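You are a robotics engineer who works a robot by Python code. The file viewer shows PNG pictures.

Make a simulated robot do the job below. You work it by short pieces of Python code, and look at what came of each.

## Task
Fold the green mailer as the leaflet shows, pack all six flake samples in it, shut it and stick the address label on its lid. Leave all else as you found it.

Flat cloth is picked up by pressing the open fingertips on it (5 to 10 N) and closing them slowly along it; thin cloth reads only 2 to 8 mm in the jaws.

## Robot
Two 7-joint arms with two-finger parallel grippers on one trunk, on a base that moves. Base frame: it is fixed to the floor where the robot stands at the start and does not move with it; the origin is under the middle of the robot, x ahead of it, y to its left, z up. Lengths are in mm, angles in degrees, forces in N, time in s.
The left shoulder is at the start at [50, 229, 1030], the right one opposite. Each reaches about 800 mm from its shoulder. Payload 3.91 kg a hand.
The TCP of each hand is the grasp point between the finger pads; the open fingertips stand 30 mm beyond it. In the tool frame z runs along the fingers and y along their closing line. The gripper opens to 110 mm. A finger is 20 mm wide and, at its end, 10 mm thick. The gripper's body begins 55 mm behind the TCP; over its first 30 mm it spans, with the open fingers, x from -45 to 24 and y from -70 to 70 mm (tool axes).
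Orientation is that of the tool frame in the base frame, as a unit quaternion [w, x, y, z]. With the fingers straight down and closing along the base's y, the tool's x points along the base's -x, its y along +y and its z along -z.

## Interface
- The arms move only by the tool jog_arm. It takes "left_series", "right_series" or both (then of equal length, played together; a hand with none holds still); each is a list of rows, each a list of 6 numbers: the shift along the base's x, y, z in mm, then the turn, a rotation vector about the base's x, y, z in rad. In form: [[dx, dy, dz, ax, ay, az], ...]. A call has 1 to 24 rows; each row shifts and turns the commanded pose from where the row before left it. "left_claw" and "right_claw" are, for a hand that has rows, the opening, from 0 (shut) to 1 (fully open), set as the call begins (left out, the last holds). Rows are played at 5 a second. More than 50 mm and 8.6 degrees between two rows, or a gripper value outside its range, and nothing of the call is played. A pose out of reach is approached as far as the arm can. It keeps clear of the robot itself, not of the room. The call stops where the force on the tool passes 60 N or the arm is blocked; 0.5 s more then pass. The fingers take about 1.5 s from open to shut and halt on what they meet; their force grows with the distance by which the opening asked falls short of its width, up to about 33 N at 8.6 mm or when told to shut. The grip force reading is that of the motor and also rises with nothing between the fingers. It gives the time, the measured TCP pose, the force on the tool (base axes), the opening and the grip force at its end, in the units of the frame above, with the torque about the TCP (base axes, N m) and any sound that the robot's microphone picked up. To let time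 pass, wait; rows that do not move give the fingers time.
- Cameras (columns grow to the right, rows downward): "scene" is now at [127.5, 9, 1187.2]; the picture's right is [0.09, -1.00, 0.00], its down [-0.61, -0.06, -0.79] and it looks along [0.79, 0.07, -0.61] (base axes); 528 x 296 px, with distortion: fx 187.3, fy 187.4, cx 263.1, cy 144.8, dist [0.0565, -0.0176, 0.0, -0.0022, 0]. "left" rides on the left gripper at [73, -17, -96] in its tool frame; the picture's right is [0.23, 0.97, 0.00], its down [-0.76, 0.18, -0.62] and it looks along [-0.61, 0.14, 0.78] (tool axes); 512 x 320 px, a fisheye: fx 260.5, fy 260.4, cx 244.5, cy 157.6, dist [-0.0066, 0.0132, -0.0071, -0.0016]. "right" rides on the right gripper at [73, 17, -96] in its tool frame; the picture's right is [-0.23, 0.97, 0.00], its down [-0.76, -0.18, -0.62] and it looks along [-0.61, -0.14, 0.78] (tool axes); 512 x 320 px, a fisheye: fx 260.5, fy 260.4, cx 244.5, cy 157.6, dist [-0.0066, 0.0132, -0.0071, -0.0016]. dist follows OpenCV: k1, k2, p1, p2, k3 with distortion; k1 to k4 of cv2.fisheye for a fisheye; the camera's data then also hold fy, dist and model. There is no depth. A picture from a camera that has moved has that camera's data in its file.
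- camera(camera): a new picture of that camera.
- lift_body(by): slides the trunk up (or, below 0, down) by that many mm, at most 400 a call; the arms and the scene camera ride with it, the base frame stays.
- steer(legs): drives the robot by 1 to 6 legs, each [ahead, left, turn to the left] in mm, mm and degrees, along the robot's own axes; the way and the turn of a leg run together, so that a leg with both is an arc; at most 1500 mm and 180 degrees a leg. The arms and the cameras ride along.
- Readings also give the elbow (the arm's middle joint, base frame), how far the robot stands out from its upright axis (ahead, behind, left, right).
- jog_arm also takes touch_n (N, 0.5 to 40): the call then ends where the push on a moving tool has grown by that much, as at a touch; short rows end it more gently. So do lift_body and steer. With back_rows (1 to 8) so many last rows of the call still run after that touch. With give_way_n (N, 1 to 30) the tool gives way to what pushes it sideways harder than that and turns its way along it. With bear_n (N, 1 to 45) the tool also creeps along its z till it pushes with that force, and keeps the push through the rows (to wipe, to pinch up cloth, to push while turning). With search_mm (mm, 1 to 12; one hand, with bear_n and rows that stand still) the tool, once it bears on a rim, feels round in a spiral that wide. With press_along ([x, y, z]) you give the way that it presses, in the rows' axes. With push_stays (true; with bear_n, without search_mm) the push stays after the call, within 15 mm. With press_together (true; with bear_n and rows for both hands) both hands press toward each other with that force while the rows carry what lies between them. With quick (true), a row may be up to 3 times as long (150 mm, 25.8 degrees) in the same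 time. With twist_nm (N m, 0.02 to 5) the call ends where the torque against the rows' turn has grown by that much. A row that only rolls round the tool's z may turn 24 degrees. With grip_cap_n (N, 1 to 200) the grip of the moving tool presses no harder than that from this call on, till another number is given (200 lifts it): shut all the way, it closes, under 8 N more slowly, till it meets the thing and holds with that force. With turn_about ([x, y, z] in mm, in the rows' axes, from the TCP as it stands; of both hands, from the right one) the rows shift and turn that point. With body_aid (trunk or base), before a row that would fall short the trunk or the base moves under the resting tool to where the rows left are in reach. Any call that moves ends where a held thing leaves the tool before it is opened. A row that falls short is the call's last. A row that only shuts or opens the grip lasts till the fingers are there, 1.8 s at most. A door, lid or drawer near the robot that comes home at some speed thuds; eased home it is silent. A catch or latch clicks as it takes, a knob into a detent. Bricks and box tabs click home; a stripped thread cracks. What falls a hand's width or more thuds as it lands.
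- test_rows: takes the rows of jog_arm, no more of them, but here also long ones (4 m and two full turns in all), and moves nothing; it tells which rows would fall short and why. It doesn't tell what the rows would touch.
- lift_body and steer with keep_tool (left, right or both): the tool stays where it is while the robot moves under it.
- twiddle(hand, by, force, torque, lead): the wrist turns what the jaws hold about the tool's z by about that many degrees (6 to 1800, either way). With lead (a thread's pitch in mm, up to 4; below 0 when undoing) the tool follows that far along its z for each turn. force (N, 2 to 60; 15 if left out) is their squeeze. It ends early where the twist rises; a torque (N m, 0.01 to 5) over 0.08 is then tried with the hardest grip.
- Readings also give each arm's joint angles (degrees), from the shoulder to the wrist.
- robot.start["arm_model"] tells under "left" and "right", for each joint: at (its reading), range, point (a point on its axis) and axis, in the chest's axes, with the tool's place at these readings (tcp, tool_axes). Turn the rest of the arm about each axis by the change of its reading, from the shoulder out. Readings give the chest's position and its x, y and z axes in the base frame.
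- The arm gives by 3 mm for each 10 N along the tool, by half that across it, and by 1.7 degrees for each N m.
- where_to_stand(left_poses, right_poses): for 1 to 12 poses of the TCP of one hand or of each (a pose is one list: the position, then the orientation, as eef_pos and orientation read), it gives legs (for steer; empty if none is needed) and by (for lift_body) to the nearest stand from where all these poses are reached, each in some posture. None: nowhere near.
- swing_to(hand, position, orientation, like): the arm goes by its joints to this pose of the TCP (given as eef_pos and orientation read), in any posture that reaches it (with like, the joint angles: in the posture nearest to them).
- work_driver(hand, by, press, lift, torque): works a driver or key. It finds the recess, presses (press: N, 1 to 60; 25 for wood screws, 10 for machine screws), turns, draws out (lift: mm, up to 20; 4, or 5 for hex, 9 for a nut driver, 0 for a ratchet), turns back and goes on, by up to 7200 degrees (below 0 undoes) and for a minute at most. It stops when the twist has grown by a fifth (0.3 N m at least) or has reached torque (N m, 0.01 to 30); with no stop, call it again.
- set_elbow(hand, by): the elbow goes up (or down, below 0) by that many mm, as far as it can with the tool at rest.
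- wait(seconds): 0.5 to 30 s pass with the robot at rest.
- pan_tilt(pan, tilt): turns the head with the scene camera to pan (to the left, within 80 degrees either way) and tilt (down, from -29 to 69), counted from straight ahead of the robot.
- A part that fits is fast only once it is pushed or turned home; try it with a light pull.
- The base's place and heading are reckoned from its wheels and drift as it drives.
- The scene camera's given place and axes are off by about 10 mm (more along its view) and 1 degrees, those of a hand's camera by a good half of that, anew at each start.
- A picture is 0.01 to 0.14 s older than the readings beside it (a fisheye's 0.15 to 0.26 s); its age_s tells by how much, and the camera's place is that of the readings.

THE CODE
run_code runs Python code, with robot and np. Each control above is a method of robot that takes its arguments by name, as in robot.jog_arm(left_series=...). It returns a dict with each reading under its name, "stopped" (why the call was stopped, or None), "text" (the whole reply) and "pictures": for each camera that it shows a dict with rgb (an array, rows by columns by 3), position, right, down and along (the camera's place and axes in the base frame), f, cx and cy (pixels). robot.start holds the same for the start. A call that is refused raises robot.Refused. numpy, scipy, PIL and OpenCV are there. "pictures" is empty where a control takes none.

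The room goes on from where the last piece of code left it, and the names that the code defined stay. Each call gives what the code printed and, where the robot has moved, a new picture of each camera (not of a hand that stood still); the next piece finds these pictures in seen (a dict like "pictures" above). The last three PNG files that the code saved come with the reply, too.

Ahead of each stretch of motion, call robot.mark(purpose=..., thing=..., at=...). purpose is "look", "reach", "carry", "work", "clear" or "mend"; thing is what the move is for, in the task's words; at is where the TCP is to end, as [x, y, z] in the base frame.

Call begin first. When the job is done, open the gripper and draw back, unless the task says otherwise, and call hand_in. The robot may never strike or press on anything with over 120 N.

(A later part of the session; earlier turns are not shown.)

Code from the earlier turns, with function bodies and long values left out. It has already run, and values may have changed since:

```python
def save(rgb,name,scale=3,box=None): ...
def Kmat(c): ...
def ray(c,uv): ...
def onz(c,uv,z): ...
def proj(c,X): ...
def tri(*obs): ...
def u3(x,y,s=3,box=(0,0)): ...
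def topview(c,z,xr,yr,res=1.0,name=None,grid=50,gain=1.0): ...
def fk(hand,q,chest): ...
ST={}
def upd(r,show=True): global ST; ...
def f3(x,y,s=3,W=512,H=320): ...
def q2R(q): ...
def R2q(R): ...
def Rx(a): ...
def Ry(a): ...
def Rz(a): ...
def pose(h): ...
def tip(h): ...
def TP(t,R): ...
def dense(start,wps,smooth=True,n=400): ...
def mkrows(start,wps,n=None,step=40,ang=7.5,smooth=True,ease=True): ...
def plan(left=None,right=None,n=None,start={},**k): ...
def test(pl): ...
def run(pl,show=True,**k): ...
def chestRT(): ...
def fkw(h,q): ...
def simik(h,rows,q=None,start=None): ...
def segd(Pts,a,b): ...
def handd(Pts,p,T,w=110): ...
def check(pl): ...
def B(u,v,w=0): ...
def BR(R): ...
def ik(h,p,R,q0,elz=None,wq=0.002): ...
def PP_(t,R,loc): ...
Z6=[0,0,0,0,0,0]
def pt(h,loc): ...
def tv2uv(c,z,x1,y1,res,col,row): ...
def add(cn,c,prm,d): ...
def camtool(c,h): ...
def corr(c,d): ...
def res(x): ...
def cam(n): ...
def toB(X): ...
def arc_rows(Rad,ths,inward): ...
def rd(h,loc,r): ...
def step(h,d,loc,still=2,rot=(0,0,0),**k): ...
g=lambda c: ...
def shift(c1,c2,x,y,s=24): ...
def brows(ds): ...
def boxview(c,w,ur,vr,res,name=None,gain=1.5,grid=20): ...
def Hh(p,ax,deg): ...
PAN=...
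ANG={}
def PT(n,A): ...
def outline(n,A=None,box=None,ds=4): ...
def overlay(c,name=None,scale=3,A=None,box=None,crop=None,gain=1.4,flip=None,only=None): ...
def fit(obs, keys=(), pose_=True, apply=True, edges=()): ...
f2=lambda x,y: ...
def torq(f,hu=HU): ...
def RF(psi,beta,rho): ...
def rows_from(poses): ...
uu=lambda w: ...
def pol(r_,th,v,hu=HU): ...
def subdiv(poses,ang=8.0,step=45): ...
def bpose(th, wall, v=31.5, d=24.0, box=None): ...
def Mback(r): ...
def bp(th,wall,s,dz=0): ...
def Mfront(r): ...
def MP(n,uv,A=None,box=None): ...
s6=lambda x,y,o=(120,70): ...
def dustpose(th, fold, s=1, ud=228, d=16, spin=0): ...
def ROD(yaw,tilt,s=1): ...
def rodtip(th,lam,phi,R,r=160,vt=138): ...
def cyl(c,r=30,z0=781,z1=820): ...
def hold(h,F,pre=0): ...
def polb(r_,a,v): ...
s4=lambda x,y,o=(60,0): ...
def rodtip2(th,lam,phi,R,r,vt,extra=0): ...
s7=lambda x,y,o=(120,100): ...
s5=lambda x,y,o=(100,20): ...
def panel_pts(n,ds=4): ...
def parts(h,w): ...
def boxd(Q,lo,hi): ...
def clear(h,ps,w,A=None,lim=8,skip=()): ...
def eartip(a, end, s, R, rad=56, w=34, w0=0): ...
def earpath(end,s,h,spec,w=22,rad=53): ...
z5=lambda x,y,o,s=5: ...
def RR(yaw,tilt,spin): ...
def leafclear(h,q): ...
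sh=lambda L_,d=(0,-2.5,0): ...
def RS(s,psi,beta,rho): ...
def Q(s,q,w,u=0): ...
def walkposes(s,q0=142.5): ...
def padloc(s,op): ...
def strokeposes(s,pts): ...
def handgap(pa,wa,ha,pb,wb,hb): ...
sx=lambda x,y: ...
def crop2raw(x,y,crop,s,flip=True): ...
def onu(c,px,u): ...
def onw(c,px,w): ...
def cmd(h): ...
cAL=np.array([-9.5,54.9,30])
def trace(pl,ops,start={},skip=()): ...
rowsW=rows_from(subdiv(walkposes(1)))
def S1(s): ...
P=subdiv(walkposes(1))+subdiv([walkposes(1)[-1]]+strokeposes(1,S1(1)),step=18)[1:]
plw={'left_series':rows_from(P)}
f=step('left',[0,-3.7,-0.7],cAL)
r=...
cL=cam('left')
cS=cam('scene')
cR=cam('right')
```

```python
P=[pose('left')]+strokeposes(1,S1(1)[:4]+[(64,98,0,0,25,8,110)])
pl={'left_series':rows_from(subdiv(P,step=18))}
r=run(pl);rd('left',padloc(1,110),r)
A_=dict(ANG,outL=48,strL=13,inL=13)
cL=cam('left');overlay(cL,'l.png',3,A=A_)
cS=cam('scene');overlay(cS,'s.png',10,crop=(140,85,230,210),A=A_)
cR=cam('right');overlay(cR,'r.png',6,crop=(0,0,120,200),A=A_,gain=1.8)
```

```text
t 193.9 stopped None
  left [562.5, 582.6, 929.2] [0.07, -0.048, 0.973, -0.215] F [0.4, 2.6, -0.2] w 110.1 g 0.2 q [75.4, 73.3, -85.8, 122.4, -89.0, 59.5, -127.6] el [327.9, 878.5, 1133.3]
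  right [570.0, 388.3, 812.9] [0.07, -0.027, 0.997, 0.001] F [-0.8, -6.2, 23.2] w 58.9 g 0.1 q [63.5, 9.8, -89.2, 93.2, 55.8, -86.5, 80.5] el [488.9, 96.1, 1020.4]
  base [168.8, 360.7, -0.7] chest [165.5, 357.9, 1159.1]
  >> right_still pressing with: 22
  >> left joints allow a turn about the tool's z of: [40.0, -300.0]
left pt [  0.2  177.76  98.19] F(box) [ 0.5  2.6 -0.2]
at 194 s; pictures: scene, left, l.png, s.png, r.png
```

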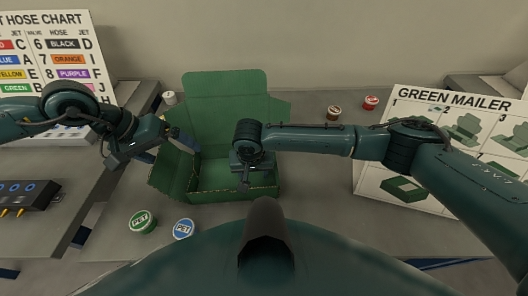

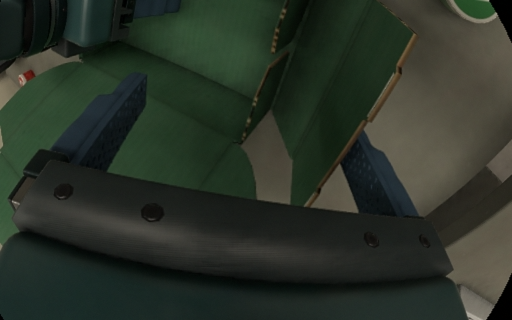

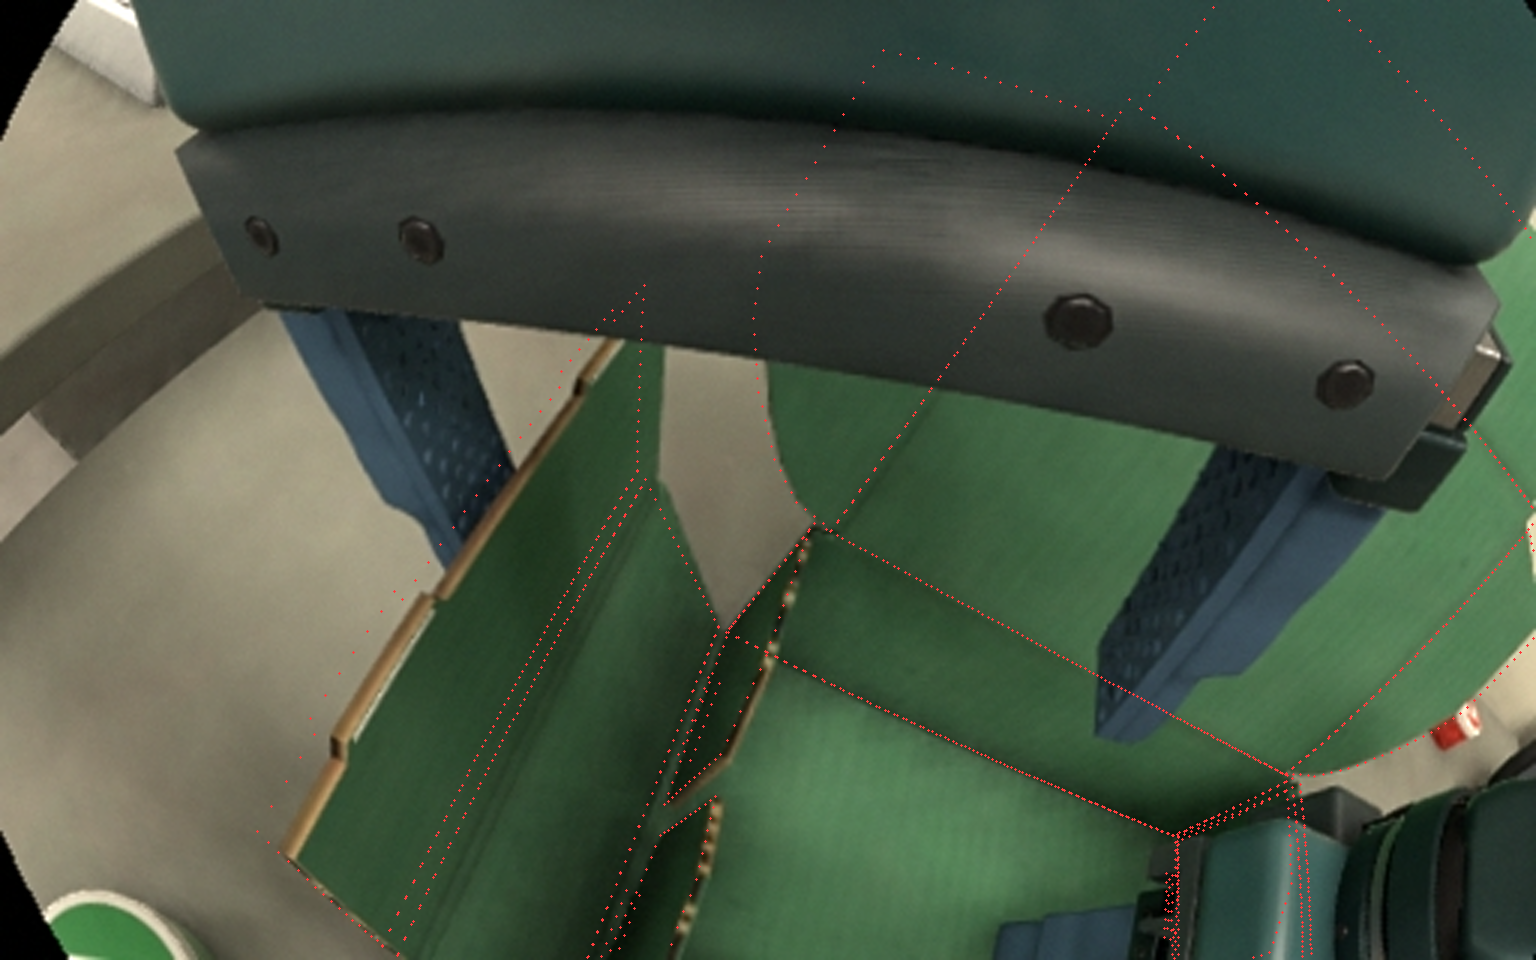

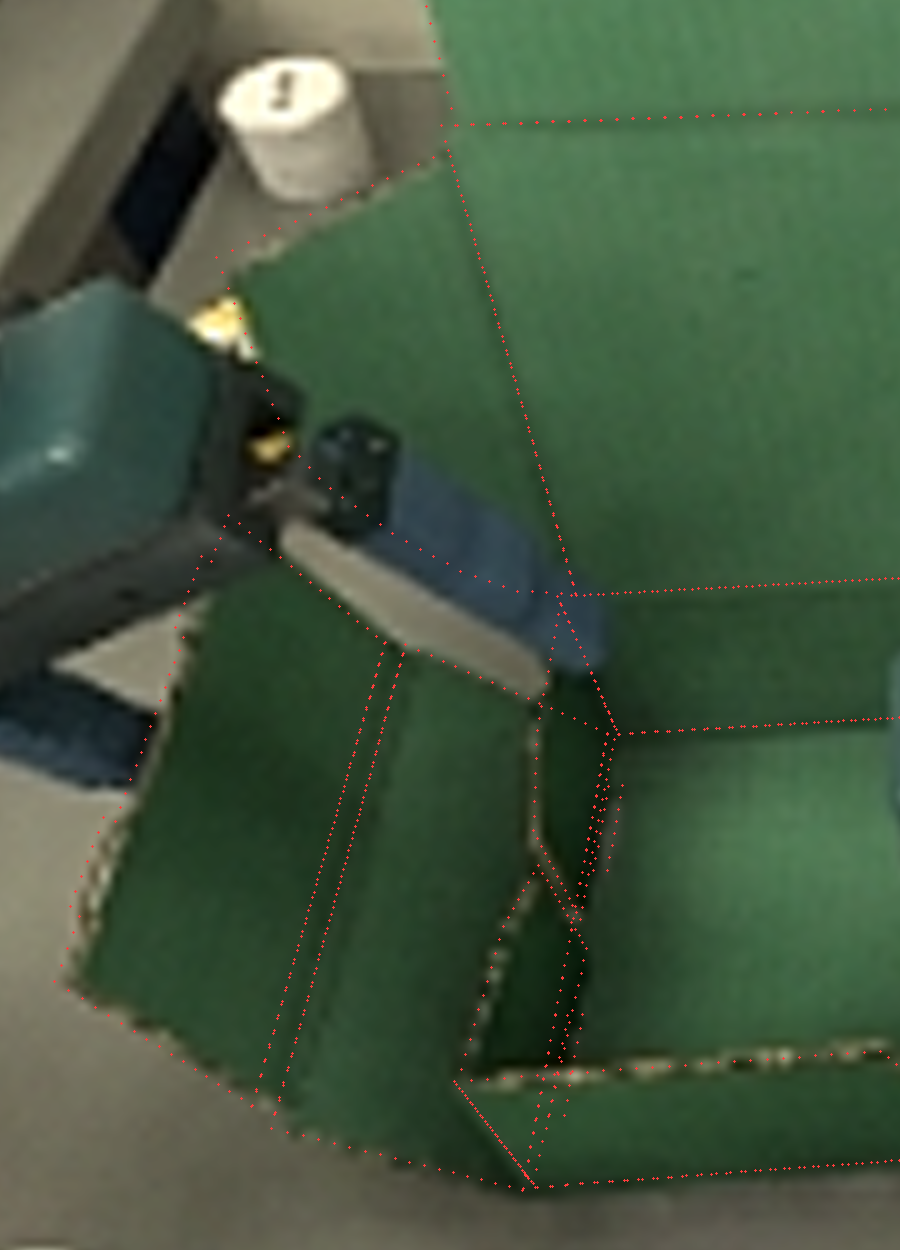

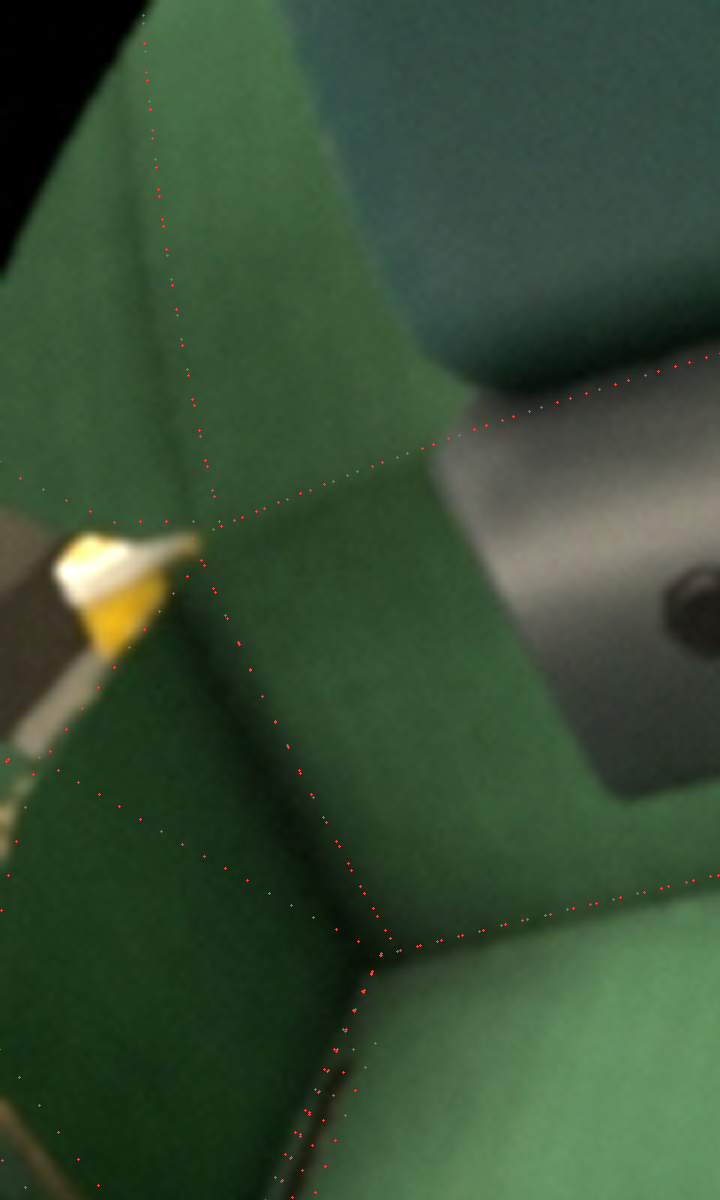

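```python
ANG['dustL']=24
for u,rho,w,be in [(0,8,98,25),(10,0,90,27),(15,-4,88,28),(20,-8,86,28),(22,-10,86,28),(25,-12,86,28),(28,-14,86,28)]:
    p_=strokeposes(1,[(58,w,u,0,be,rho,110)])[0]
    b=[toB(p_[0]+p_[1].apply(l)).round(0) for l in [(-45,0,-56),(-45,25,-56),(-27,60,-56)]]
    print(u,rho,w,b)
    for d in (24,12,0): print('    ',d,clear('left',p_,110,A=dict(ANG,dustL=d),lim=10,skip=('outL','strL','inL')))
print(toB(MP('dustL',(268,170))),toB(MP('dustL',(286,110.5))),toB(MP('dustL',(268,170),dict(ANG,dustL=0))))
```

```text
0 8 98 [array([ 33., 166., 204.]), array([ 33., 189., 194.]), array([ 15., 220., 176.])]
     24 []
     12 []
     0 []
10 0 90 [array([ 55., 168., 192.]), array([ 55., 190., 180.]), array([ 37., 221., 164.])]
     24 []
     12 []
     0 []
15 -4 88 [array([ 66., 168., 187.]), array([ 66., 190., 175.]), array([ 48., 221., 160.])]
     24 []
     12 []
     0 []
20 -8 86 [array([ 77., 166., 181.]), array([ 77., 188., 170.]), array([ 59., 220., 156.])]
     24 ['bump/dustL:5']
     12 []
     0 []
22 -10 86 [array([ 81., 165., 180.]), array([ 81., 187., 168.]), array([ 64., 219., 154.])]
     24 ['bump/dustL:0']
     12 []
     0 []
25 -12 86 [array([ 87., 164., 178.]), array([ 87., 186., 166.]), array([ 69., 219., 153.])]
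     24 ['bump/dustL:-5']
     12 ['bump/dustL:5']
     0 []
28 -14 86 [array([ 92., 163., 176.]), array([ 92., 185., 164.]), array([ 75., 218., 152.])]
     24 ['body/dustL:8', 'bump/dustL:-11']
     12 ['bump/dustL:-1']
     0 []
[ 89.33808886 164.85595473 195.19461642] [117.56289241 110.5        205.82667408] [112.60142    170.         188.52396356]
at 194 s; pictures: none, as the robot has not moved
```

```python
robot.mark(purpose='mend',thing='left dust flap of the green mailer, which stands in the way of the side wall',at=[float(x) for x in strokeposes(1,[(55,82,30,0,28,-22,110)])[0][0]])
P=[pose('left')]+strokeposes(1,[(57,91,10,0,27,1,110),(55,84,24,0,28,-7,110),(55,82,30,0,28,-13,110),(55,82,30,0,28,-18,110),(55,82,30,0,28,-22,110)])
for d in (24,12,0): print(d,clear('left',P[-1],110,A=dict(ANG,dustL=d),lim=10,skip=('outL','strL','inL')))
pl={'left_series':rows_from(subdiv(P))+[Z6]}
t_=check(pl)
if 'every row' in t_['text']:
    r=run(pl);rd('left',padloc(1,110),r)
A_=dict(ANG,outL=50,strL=15,inL=15,dustL=5)
cL=cam('left');overlay(cL,'l.png',3,A=A_)
cS=cam('scene');overlay(cS,'s.png',5,crop=(110,60,350,240),A=A_)
cR=cam('right');overlay(cR,'r.png',6,crop=(0,0,120,200),A=A_,gain=1.8)
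```

```text
24 ['body/dustL:-9', 'bump/dustL:-13']
12 ['body/dustL:2', 'bump/dustL:-15']
0 ['bump/dustL:-6']
left q_end [  76.   53.  -86.   86.  -63.   86. -152.] maxerr 0.0 elbow [ 416.  820. 1112.] leaflet clear (arm,hand) [570 449]
7 rows: every row is in reach
t 195.5 stopped None
  left [606.2, 584.7, 913.3] [-0.179, 0.021, 0.953, -0.244] F [-0.7, 2.2, 0.2] w 110.1 g 0.1 q [75.2, 53.3, -85.0, 86.6, -63.1, 86.1, -152.1] el [417.1, 822.3, 1109.1]
  right [570.0, 388.3, 813.0] [0.07, -0.027, 0.997, 0.001] F [-1.4, -6.2, 22.4] w 58.9 g 0.0 q [63.5, 9.9, -89.2, 93.2, 55.8, -86.5, 80.5] el [488.9, 96.1, 1020.4]
  base [168.8, 360.7, -0.7] chest [165.4, 357.9, 1159.0]
  >> right_still pressing with: 22
  >> left joints allow a turn about the tool's z of: [20.0, -340.0]
left pt [ 29.46 175.58  82.11] F(box) [-0.6  2.2  0.2]
at 195 s; pictures: scene, left, l.png, s.png, r.png
```

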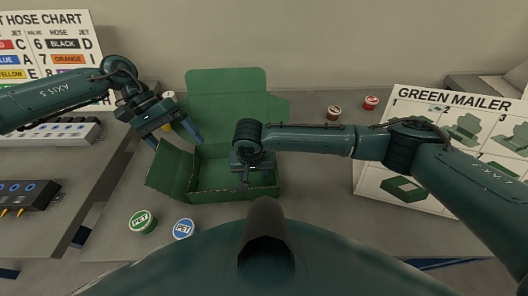

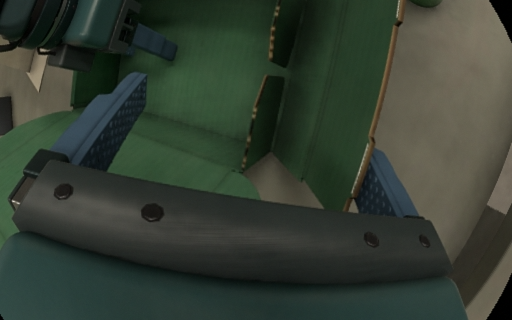

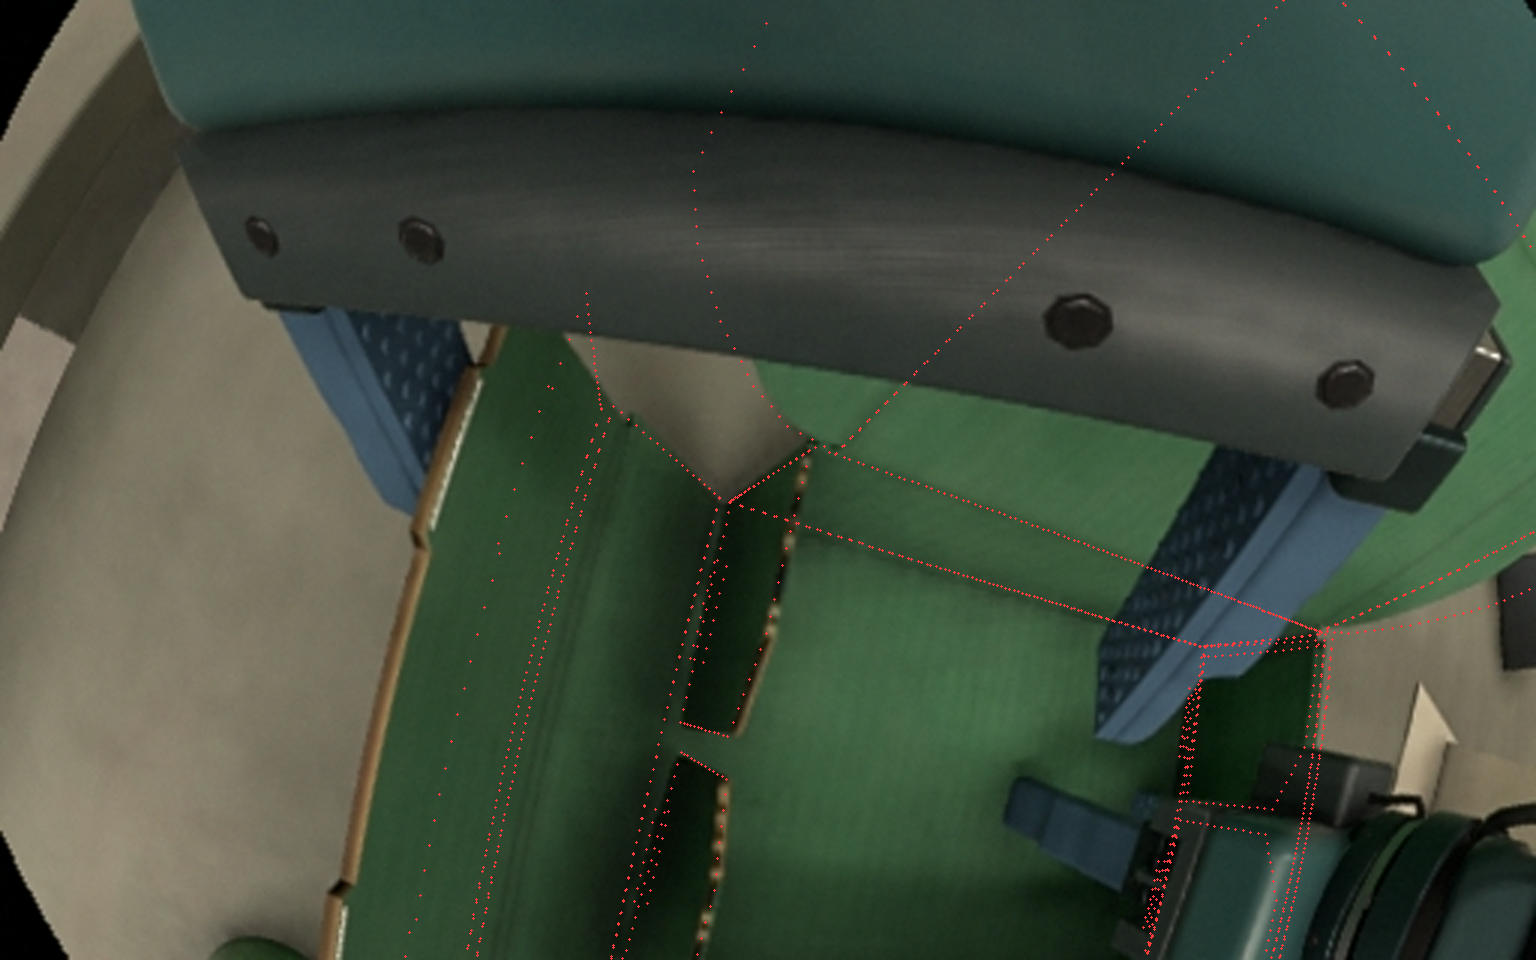

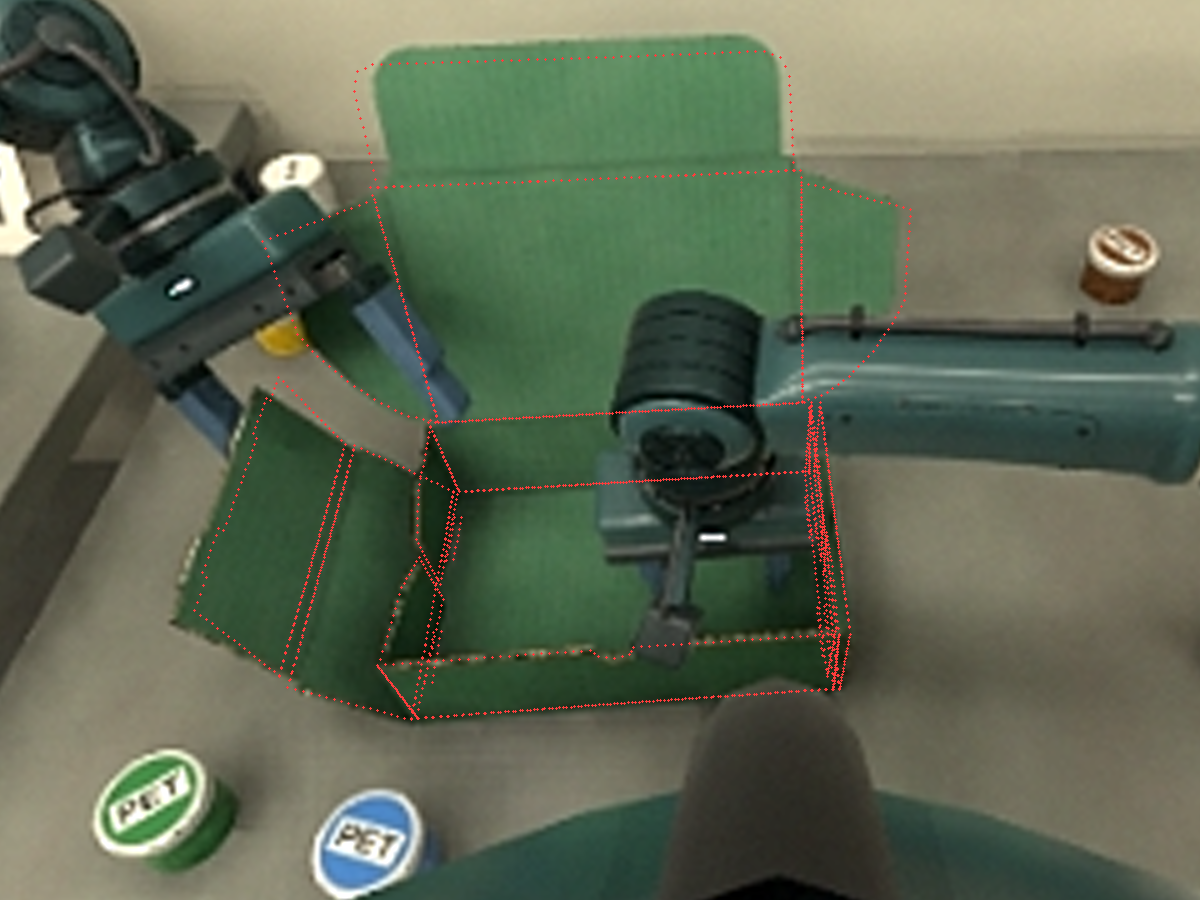

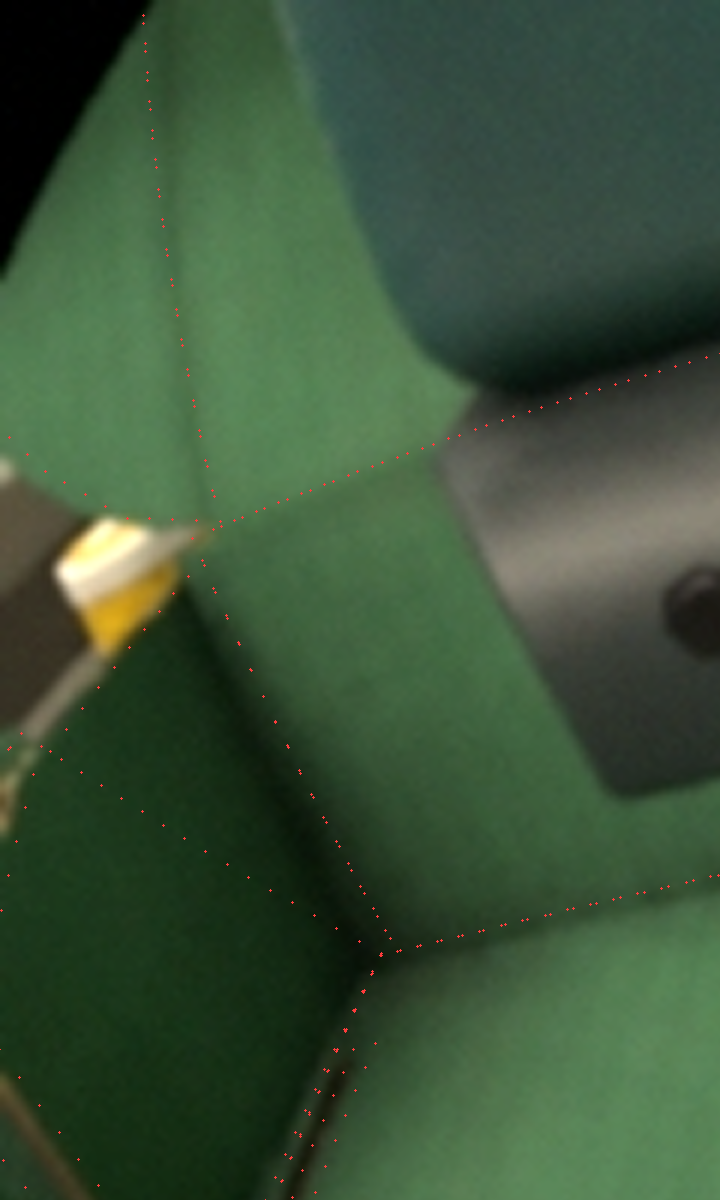

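```python
robot.mark(purpose='work',thing='fold the left side wall of the green mailer',at=[float(x) for x in B(0,119,110)])
P=[pose('left')]+strokeposes(1,[(55,84,28,0,28,-14,110),(54,90,18,0,27,-6,110),(51,97,8,0,26,2,110),(46,102,3,0,25,8,110)])
pl={'left_series':rows_from(subdiv(P))}
r=run(pl);rd('left',padloc(1,110),r)
A_=dict(ANG,outL=58,strL=13,inL=13,dustL=20,lid=-18)
cL=cam('left');overlay(cL,'l.png',3,A=A_)
cS=cam('scene');overlay(cS,'s.png',5,crop=(110,60,350,240),A=A_)
cR=cam('right');overlay(cR,'r.png',6,crop=(0,0,120,200),A=A_,gain=1.8)
```

```text
t 197.9 stopped None
  left [565.3, 569.1, 933.6] [0.076, -0.041, 0.973, -0.212] F [-0.3, 0.6, 0.1] w 110.1 g 0.1 q [74.7, 71.1, -84.2, 122.8, -90.9, 60.5, -125.3] el [339.2, 871.9, 1129.0]
  right [570.0, 388.3, 813.0] [0.07, -0.027, 0.997, 0.001] F [-0.5, -5.8, 22.2] w 58.9 g 0.0 q [63.5, 9.8, -89.2, 93.2, 55.8, -86.5, 80.5] el [488.9, 96.1, 1020.4]
  base [168.8, 360.7, -0.6] chest [165.5, 357.9, 1159.0]
  >> right_still pressing with: 22
  >> left joints allow a turn about the tool's z of: [40.0, -290.0]
left pt [  3.38 164.41 102.89] F(box) [-0.3  0.6  0.1]
at 198 s; pictures: scene, left, l.png, s.png, r.png
```

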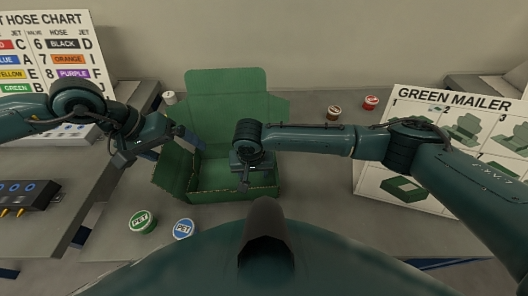

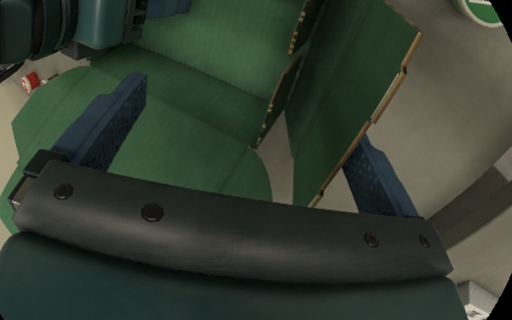

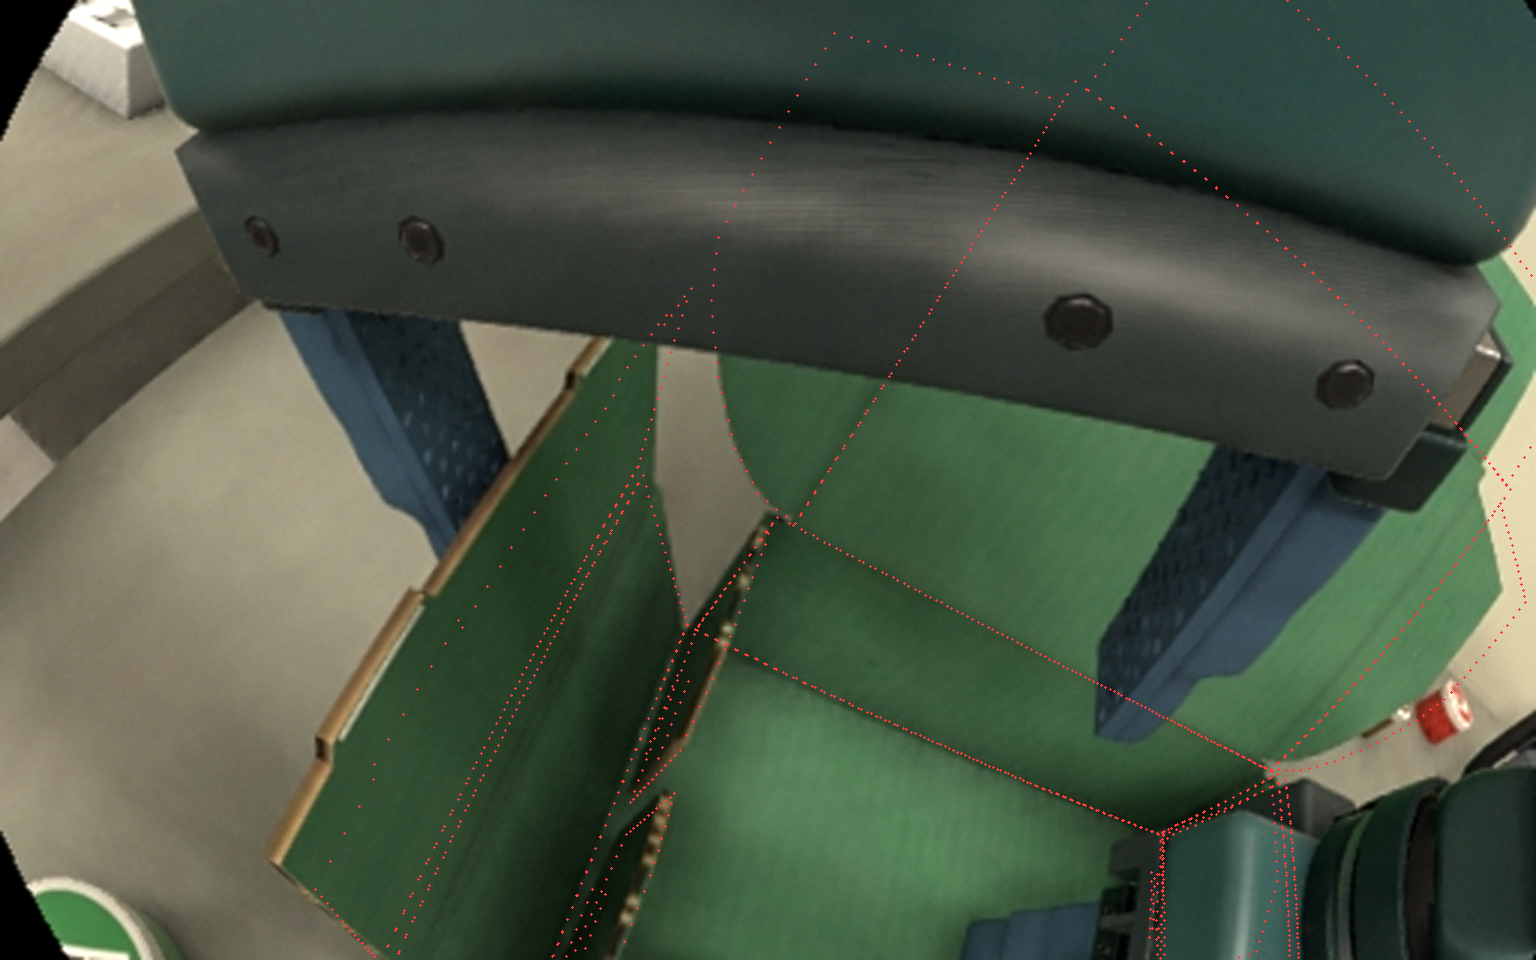

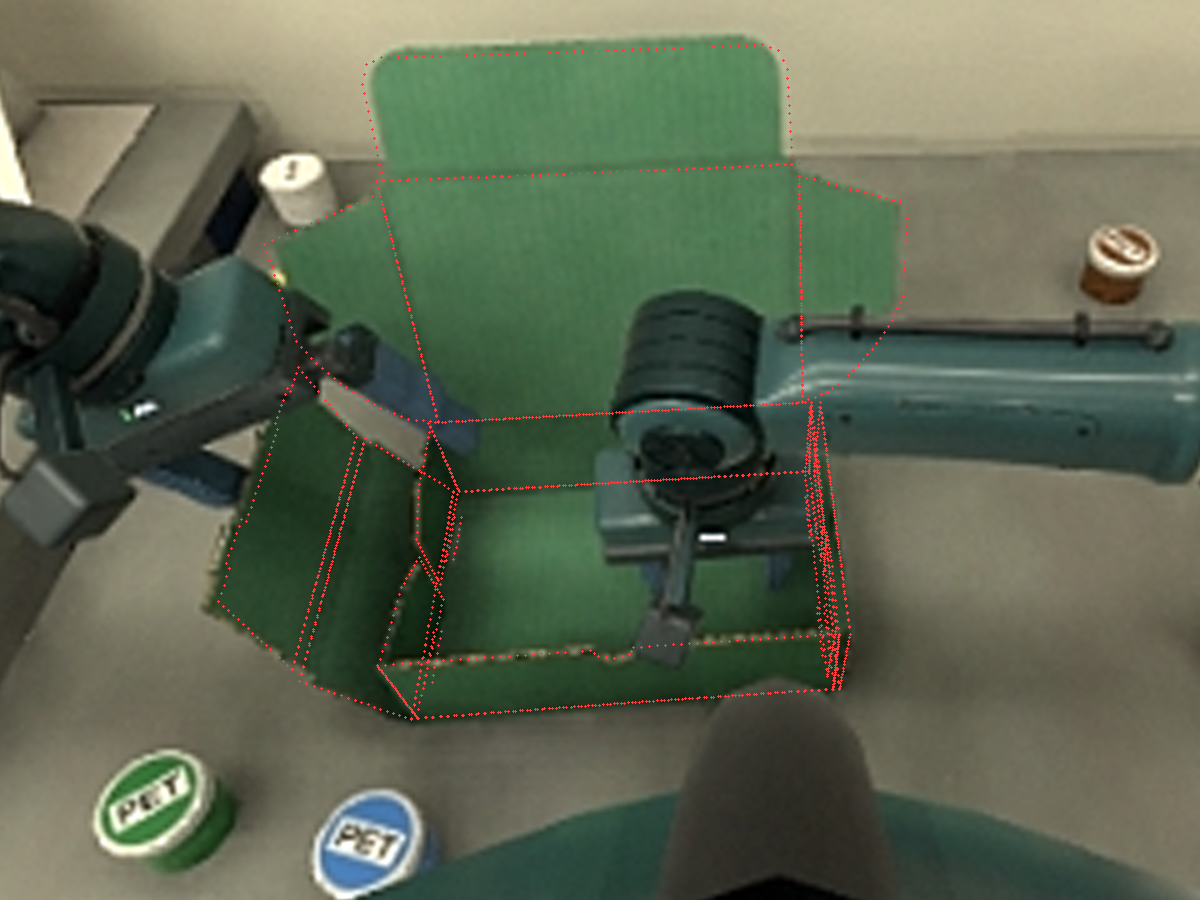

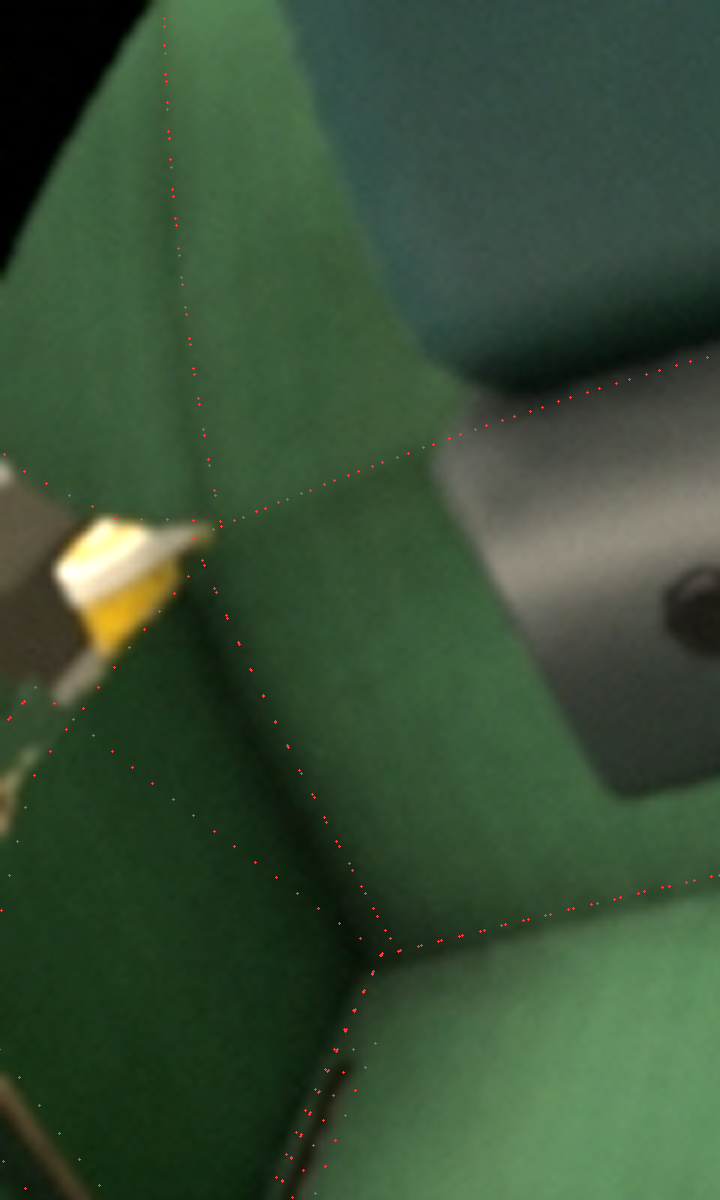

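```python
ANG.update(back=86.5,lid=-18,dustL=19)
pts=[(32,105,95),(19,107,81),(7,107,66),(-5,105,51),(-16,101,46),(-24,95,46),(-31,87,46),(-35,78,46),(-36,70,46),(-36,70,46),(-35,85,46),(-28,108,46),(-8,132,46),(25,138,46),(58,130,46),(78,114,46)]
S1b=[(q,w,0,0,25,8,op) for q,w,op in pts]
P=[pose('left')]+strokeposes(1,S1b)
rows=rows_from(P)
print(min(handgap(p_,x[-1],'left',pose('right'),59,'right')[0] for p_,x in zip(P[1:],S1b)),[clear('left',p_,x[-1],skip=('outL','strL','inL')) for p_,x in zip(P[1:],S1b)])
r=run({'left_series':rows[:10]},left_claw=46/110);rd('left',padloc(1,46),r)
cL1=cam('left')
overlay(cL1,'l0.png',2,A=dict(ANG,outL=90,strL=50,inL=50))
if not r['stopped']:
    r=run({'left_series':rows[10:]});rd('left',padloc(1,46),r)
ANG.update(outL=55,strL=30,inL=33)
cL=cam('left');overlay(cL,'l.png',3)
cS=cam('scene');overlay(cS,'s.png',5,crop=(110,60,350,240))
```

```text
16 [[], [], [], [], [], [], [], [], [], [], [], [], [], [], [], []]
t 200.3 stopped None
  left [565.4, 518.9, 888.2] [0.076, -0.041, 0.973, -0.216] F [0.1, 1.9, 4.5] w 45.6 g 0.1 q [72.8, 61.6, -90.4, 121.6, -101.6, 55.0, -114.8] el [379.3, 845.8, 1108.2]
  right [570.0, 388.3, 813.0] [0.07, -0.027, 0.997, 0.001] F [-1.4, -4.9, 22.7] w 58.9 g 0.0 q [63.7, 9.9, -89.1, 93.4, 56.0, -86.7, 80.5] el [490.6, 91.6, 1021.6]
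  base [168.9, 360.7, -0.7] chest [165.5, 357.4, 1157.7]
  >> right_still pressing with: 22
  >> left joints allow a turn about the tool's z of: [60.0, -290.0]
left pt [ 0.56 84.94 70.84] F(box) [0.2 1.9 4.5] 
t 202.0 stopped None
  left [560.0, 633.9, 929.9] [0.075, -0.041, 0.972, -0.218] F [0.3, 0.4, -0.1] w 45.6 g 0.1 q [74.0, 80.6, -84.2, 119.7, -82.7, 59.8, -140.0] el [288.5, 889.1, 1138.4]
  right [570.1, 388.4, 813.0] [0.07, -0.028, 0.997, 0.001] F [-0.3, -4.3, 22.9] w 58.9 g 0.0 q [63.7, 9.9, -89.1, 93.4, 56.0, -86.7, 80.5] el [490.6, 91.6, 1021.6]
  base [168.9, 360.7, -0.7] chest [165.6, 357.3, 1157.7]
  >> right_still pressing with: 22
  >> left joints allow a turn about the tool's z of: [30.0, -310.0]
left pt [  1.55 199.9  112.5 ] F(box) [ 0.3  0.4 -0.1]
at 202 s; pictures: scene, left, l0.png, l.png, s.png
```

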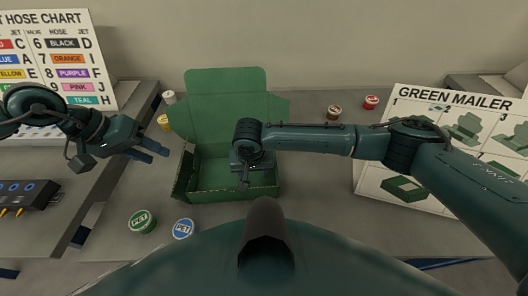

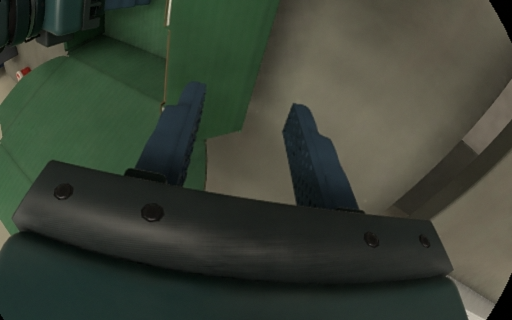

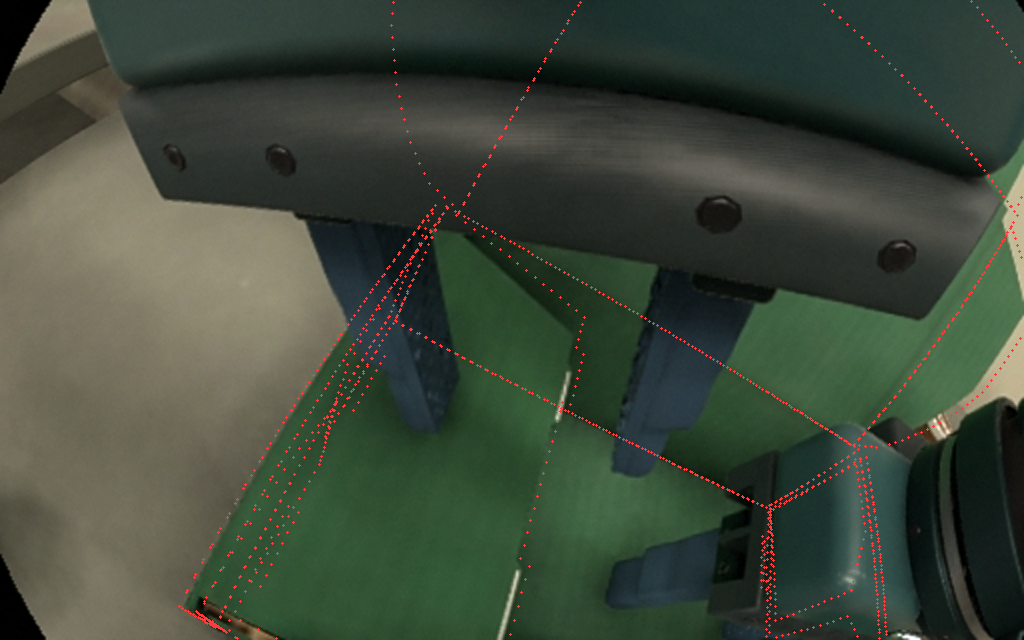

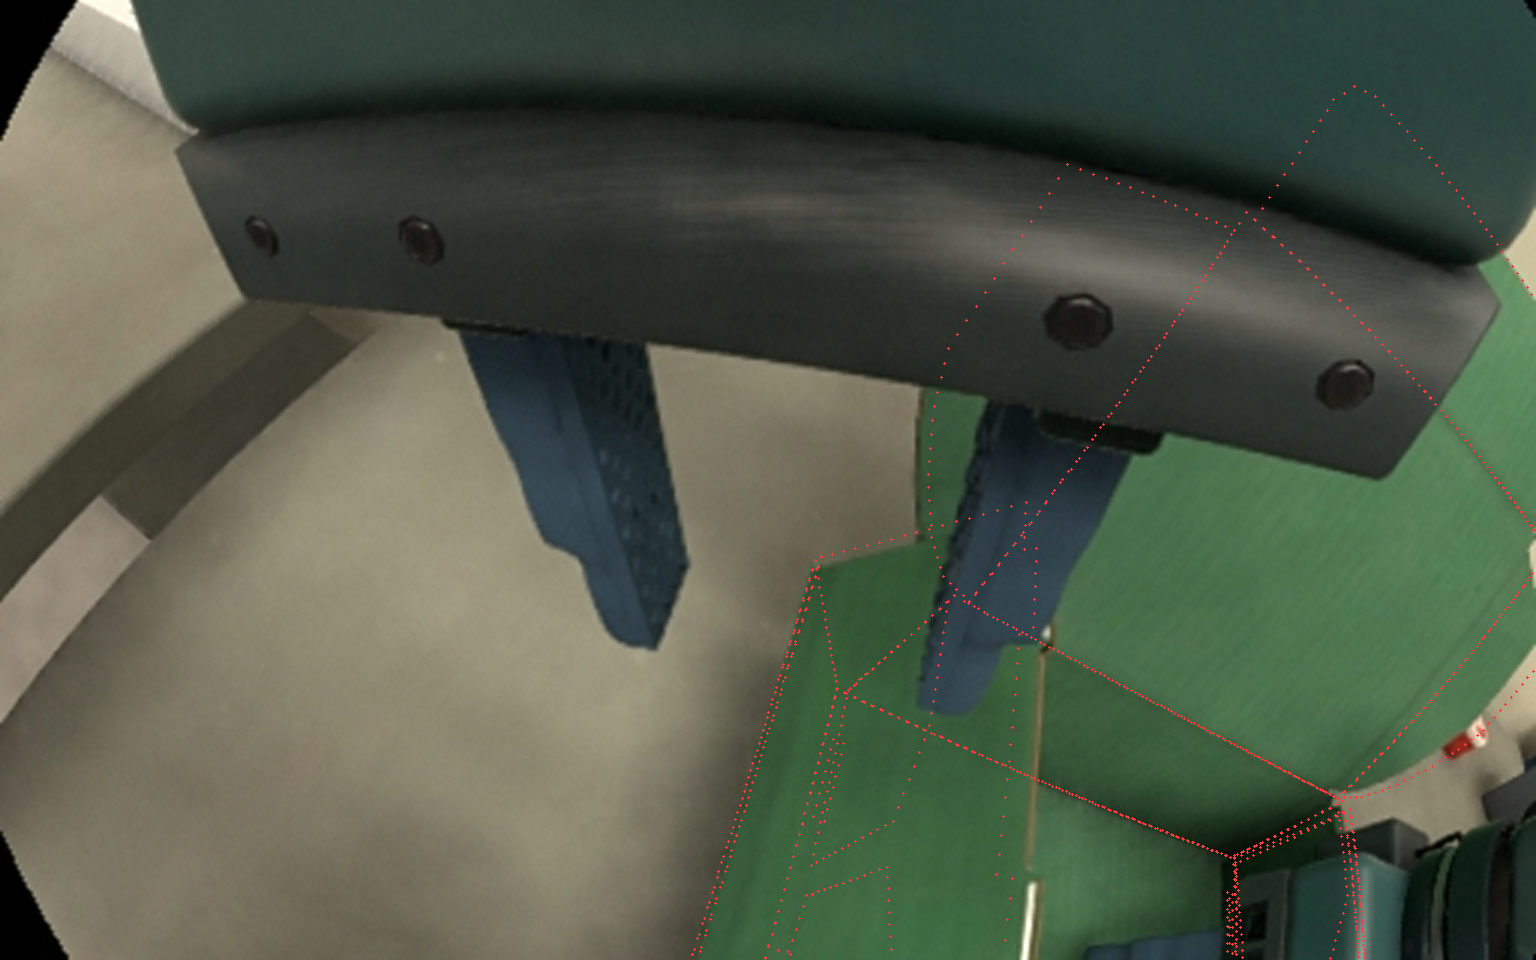

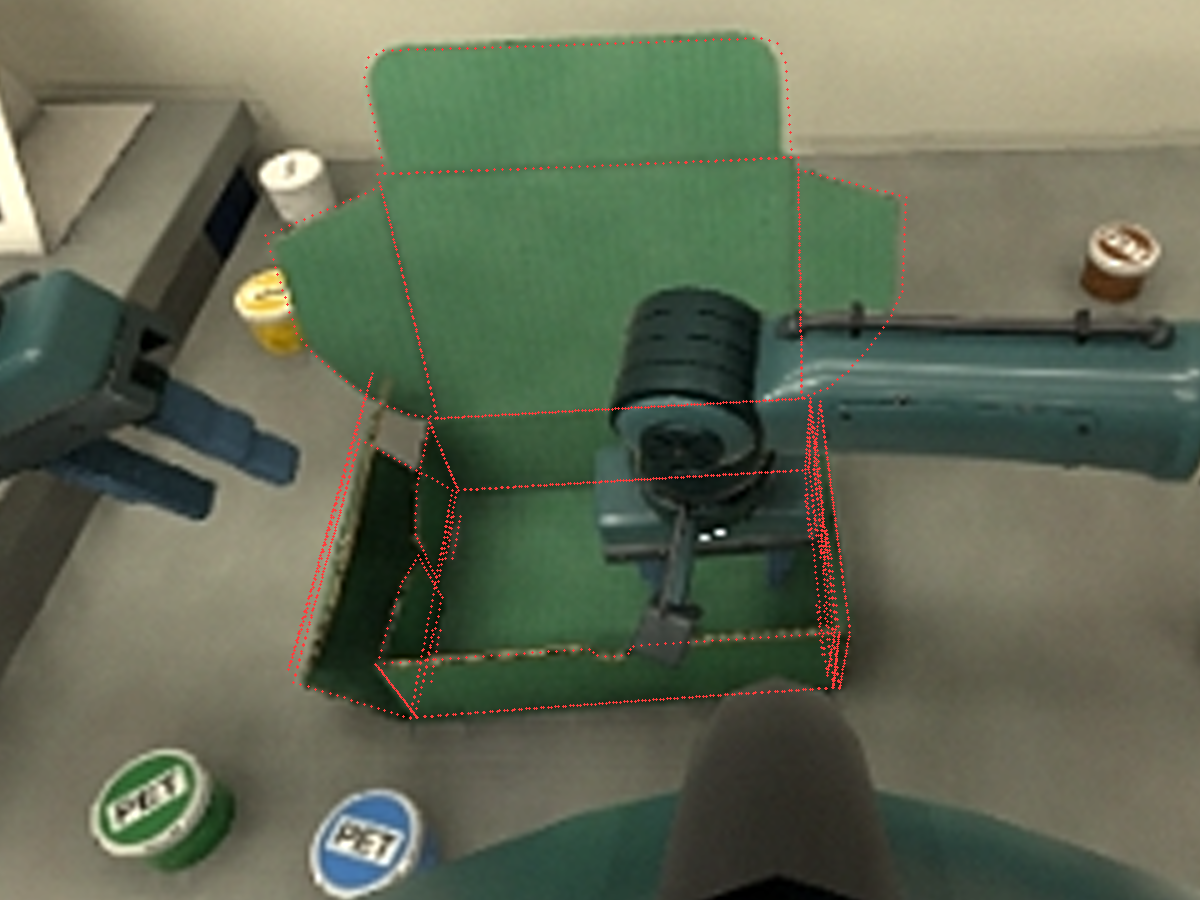

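```python
pts=[(79,96,25,8),(73,84,25,8),(58,79,25,8),(42,75,25,8),(25,66,25,8),(11,57,25,7),(5,49,24,6),(4,42,19,5),(3.5,36,14,4),(3,31,9,2),(3,27,5,0),(3,25,3,0)]
S2p=[(q,w,0,0,be,rho,46) for q,w,be,rho in pts]
S2q=[(3,24,0,0,2,0,37.5),(3,22,0,0,1.5,0,29),(3,16,0,0,1,0,29),(3,10,0,0,0.5,0,29),(3,7.5,0,0,0,0,29)]
P=[pose('left')]+strokeposes(1,S2p+S2q)
print([handgap(p_,x[-1],'left',pose('right'),59,'right')[0] for p_,x in zip(P[1:],S2p+S2q)])
rows=rows_from(P)
r=run({'left_series':rows[:12]},show=False);rd('left',padloc(1,46),r)
if not r['stopped']:
    r=run({'left_series':rows[12:]+[Z6]},left_claw=29/110);rd('left',padloc(1,29),r);print(ST['left_torque'])
ANG.update(outL=90,strL=81,inL=81)
cL=cam('left');overlay(cL,'l.png',3)
cR=cam('right');overlay(cR,'r.png',6,crop=(0,60,130,320),gain=2.2)
```

```text
[131, 125, 110, 94, 77, 63, 58, 46, 36, 27, 21, 18, 20, 24, 23, 22, 22]
left pt [ -1.34 122.12  26.76] F(box) [-1.   3.3  1.9] 
t 205.9 stopped stopped in row 4 (left hand): the held thing left the tool; the commanded pose is now the measured one
  left [566.9, 550.2, 829.9] [0.002, -0.031, 0.999, -0.012] F [-0.5, 1.3, -0.3] w 29.4 g 2.6 q [74.6, 50.0, -97.5, 111.9, -106.4, 74.8, -111.5] el [425.3, 810.3, 1096.1]
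  right [570.1, 388.5, 813.0] [0.069, -0.028, 0.997, 0.001] F [-0.1, -4.4, 22.9] w 58.9 g 0.0 q [63.7, 9.9, -89.0, 93.5, 56.1, -86.8, 80.6] el [492.9, 93.4, 1019.0]
  base [168.8, 360.7, -0.6] chest [167.3, 357.1, 1156.7]
  >> right_still pressing with: 22
  >> left joints allow a turn about the tool's z of: [60.0, -290.0]
  >> stopped in row 4 (left hand): the held thing left the tool; the commanded pose is now the measured one
left pt [ -0.52 121.75  18.86] F(box) [-0.4  1.3 -0.3] stop
[-0.02, 0.02, -0.02]
at 206 s; pictures: scene, left, l.png, r.png
```

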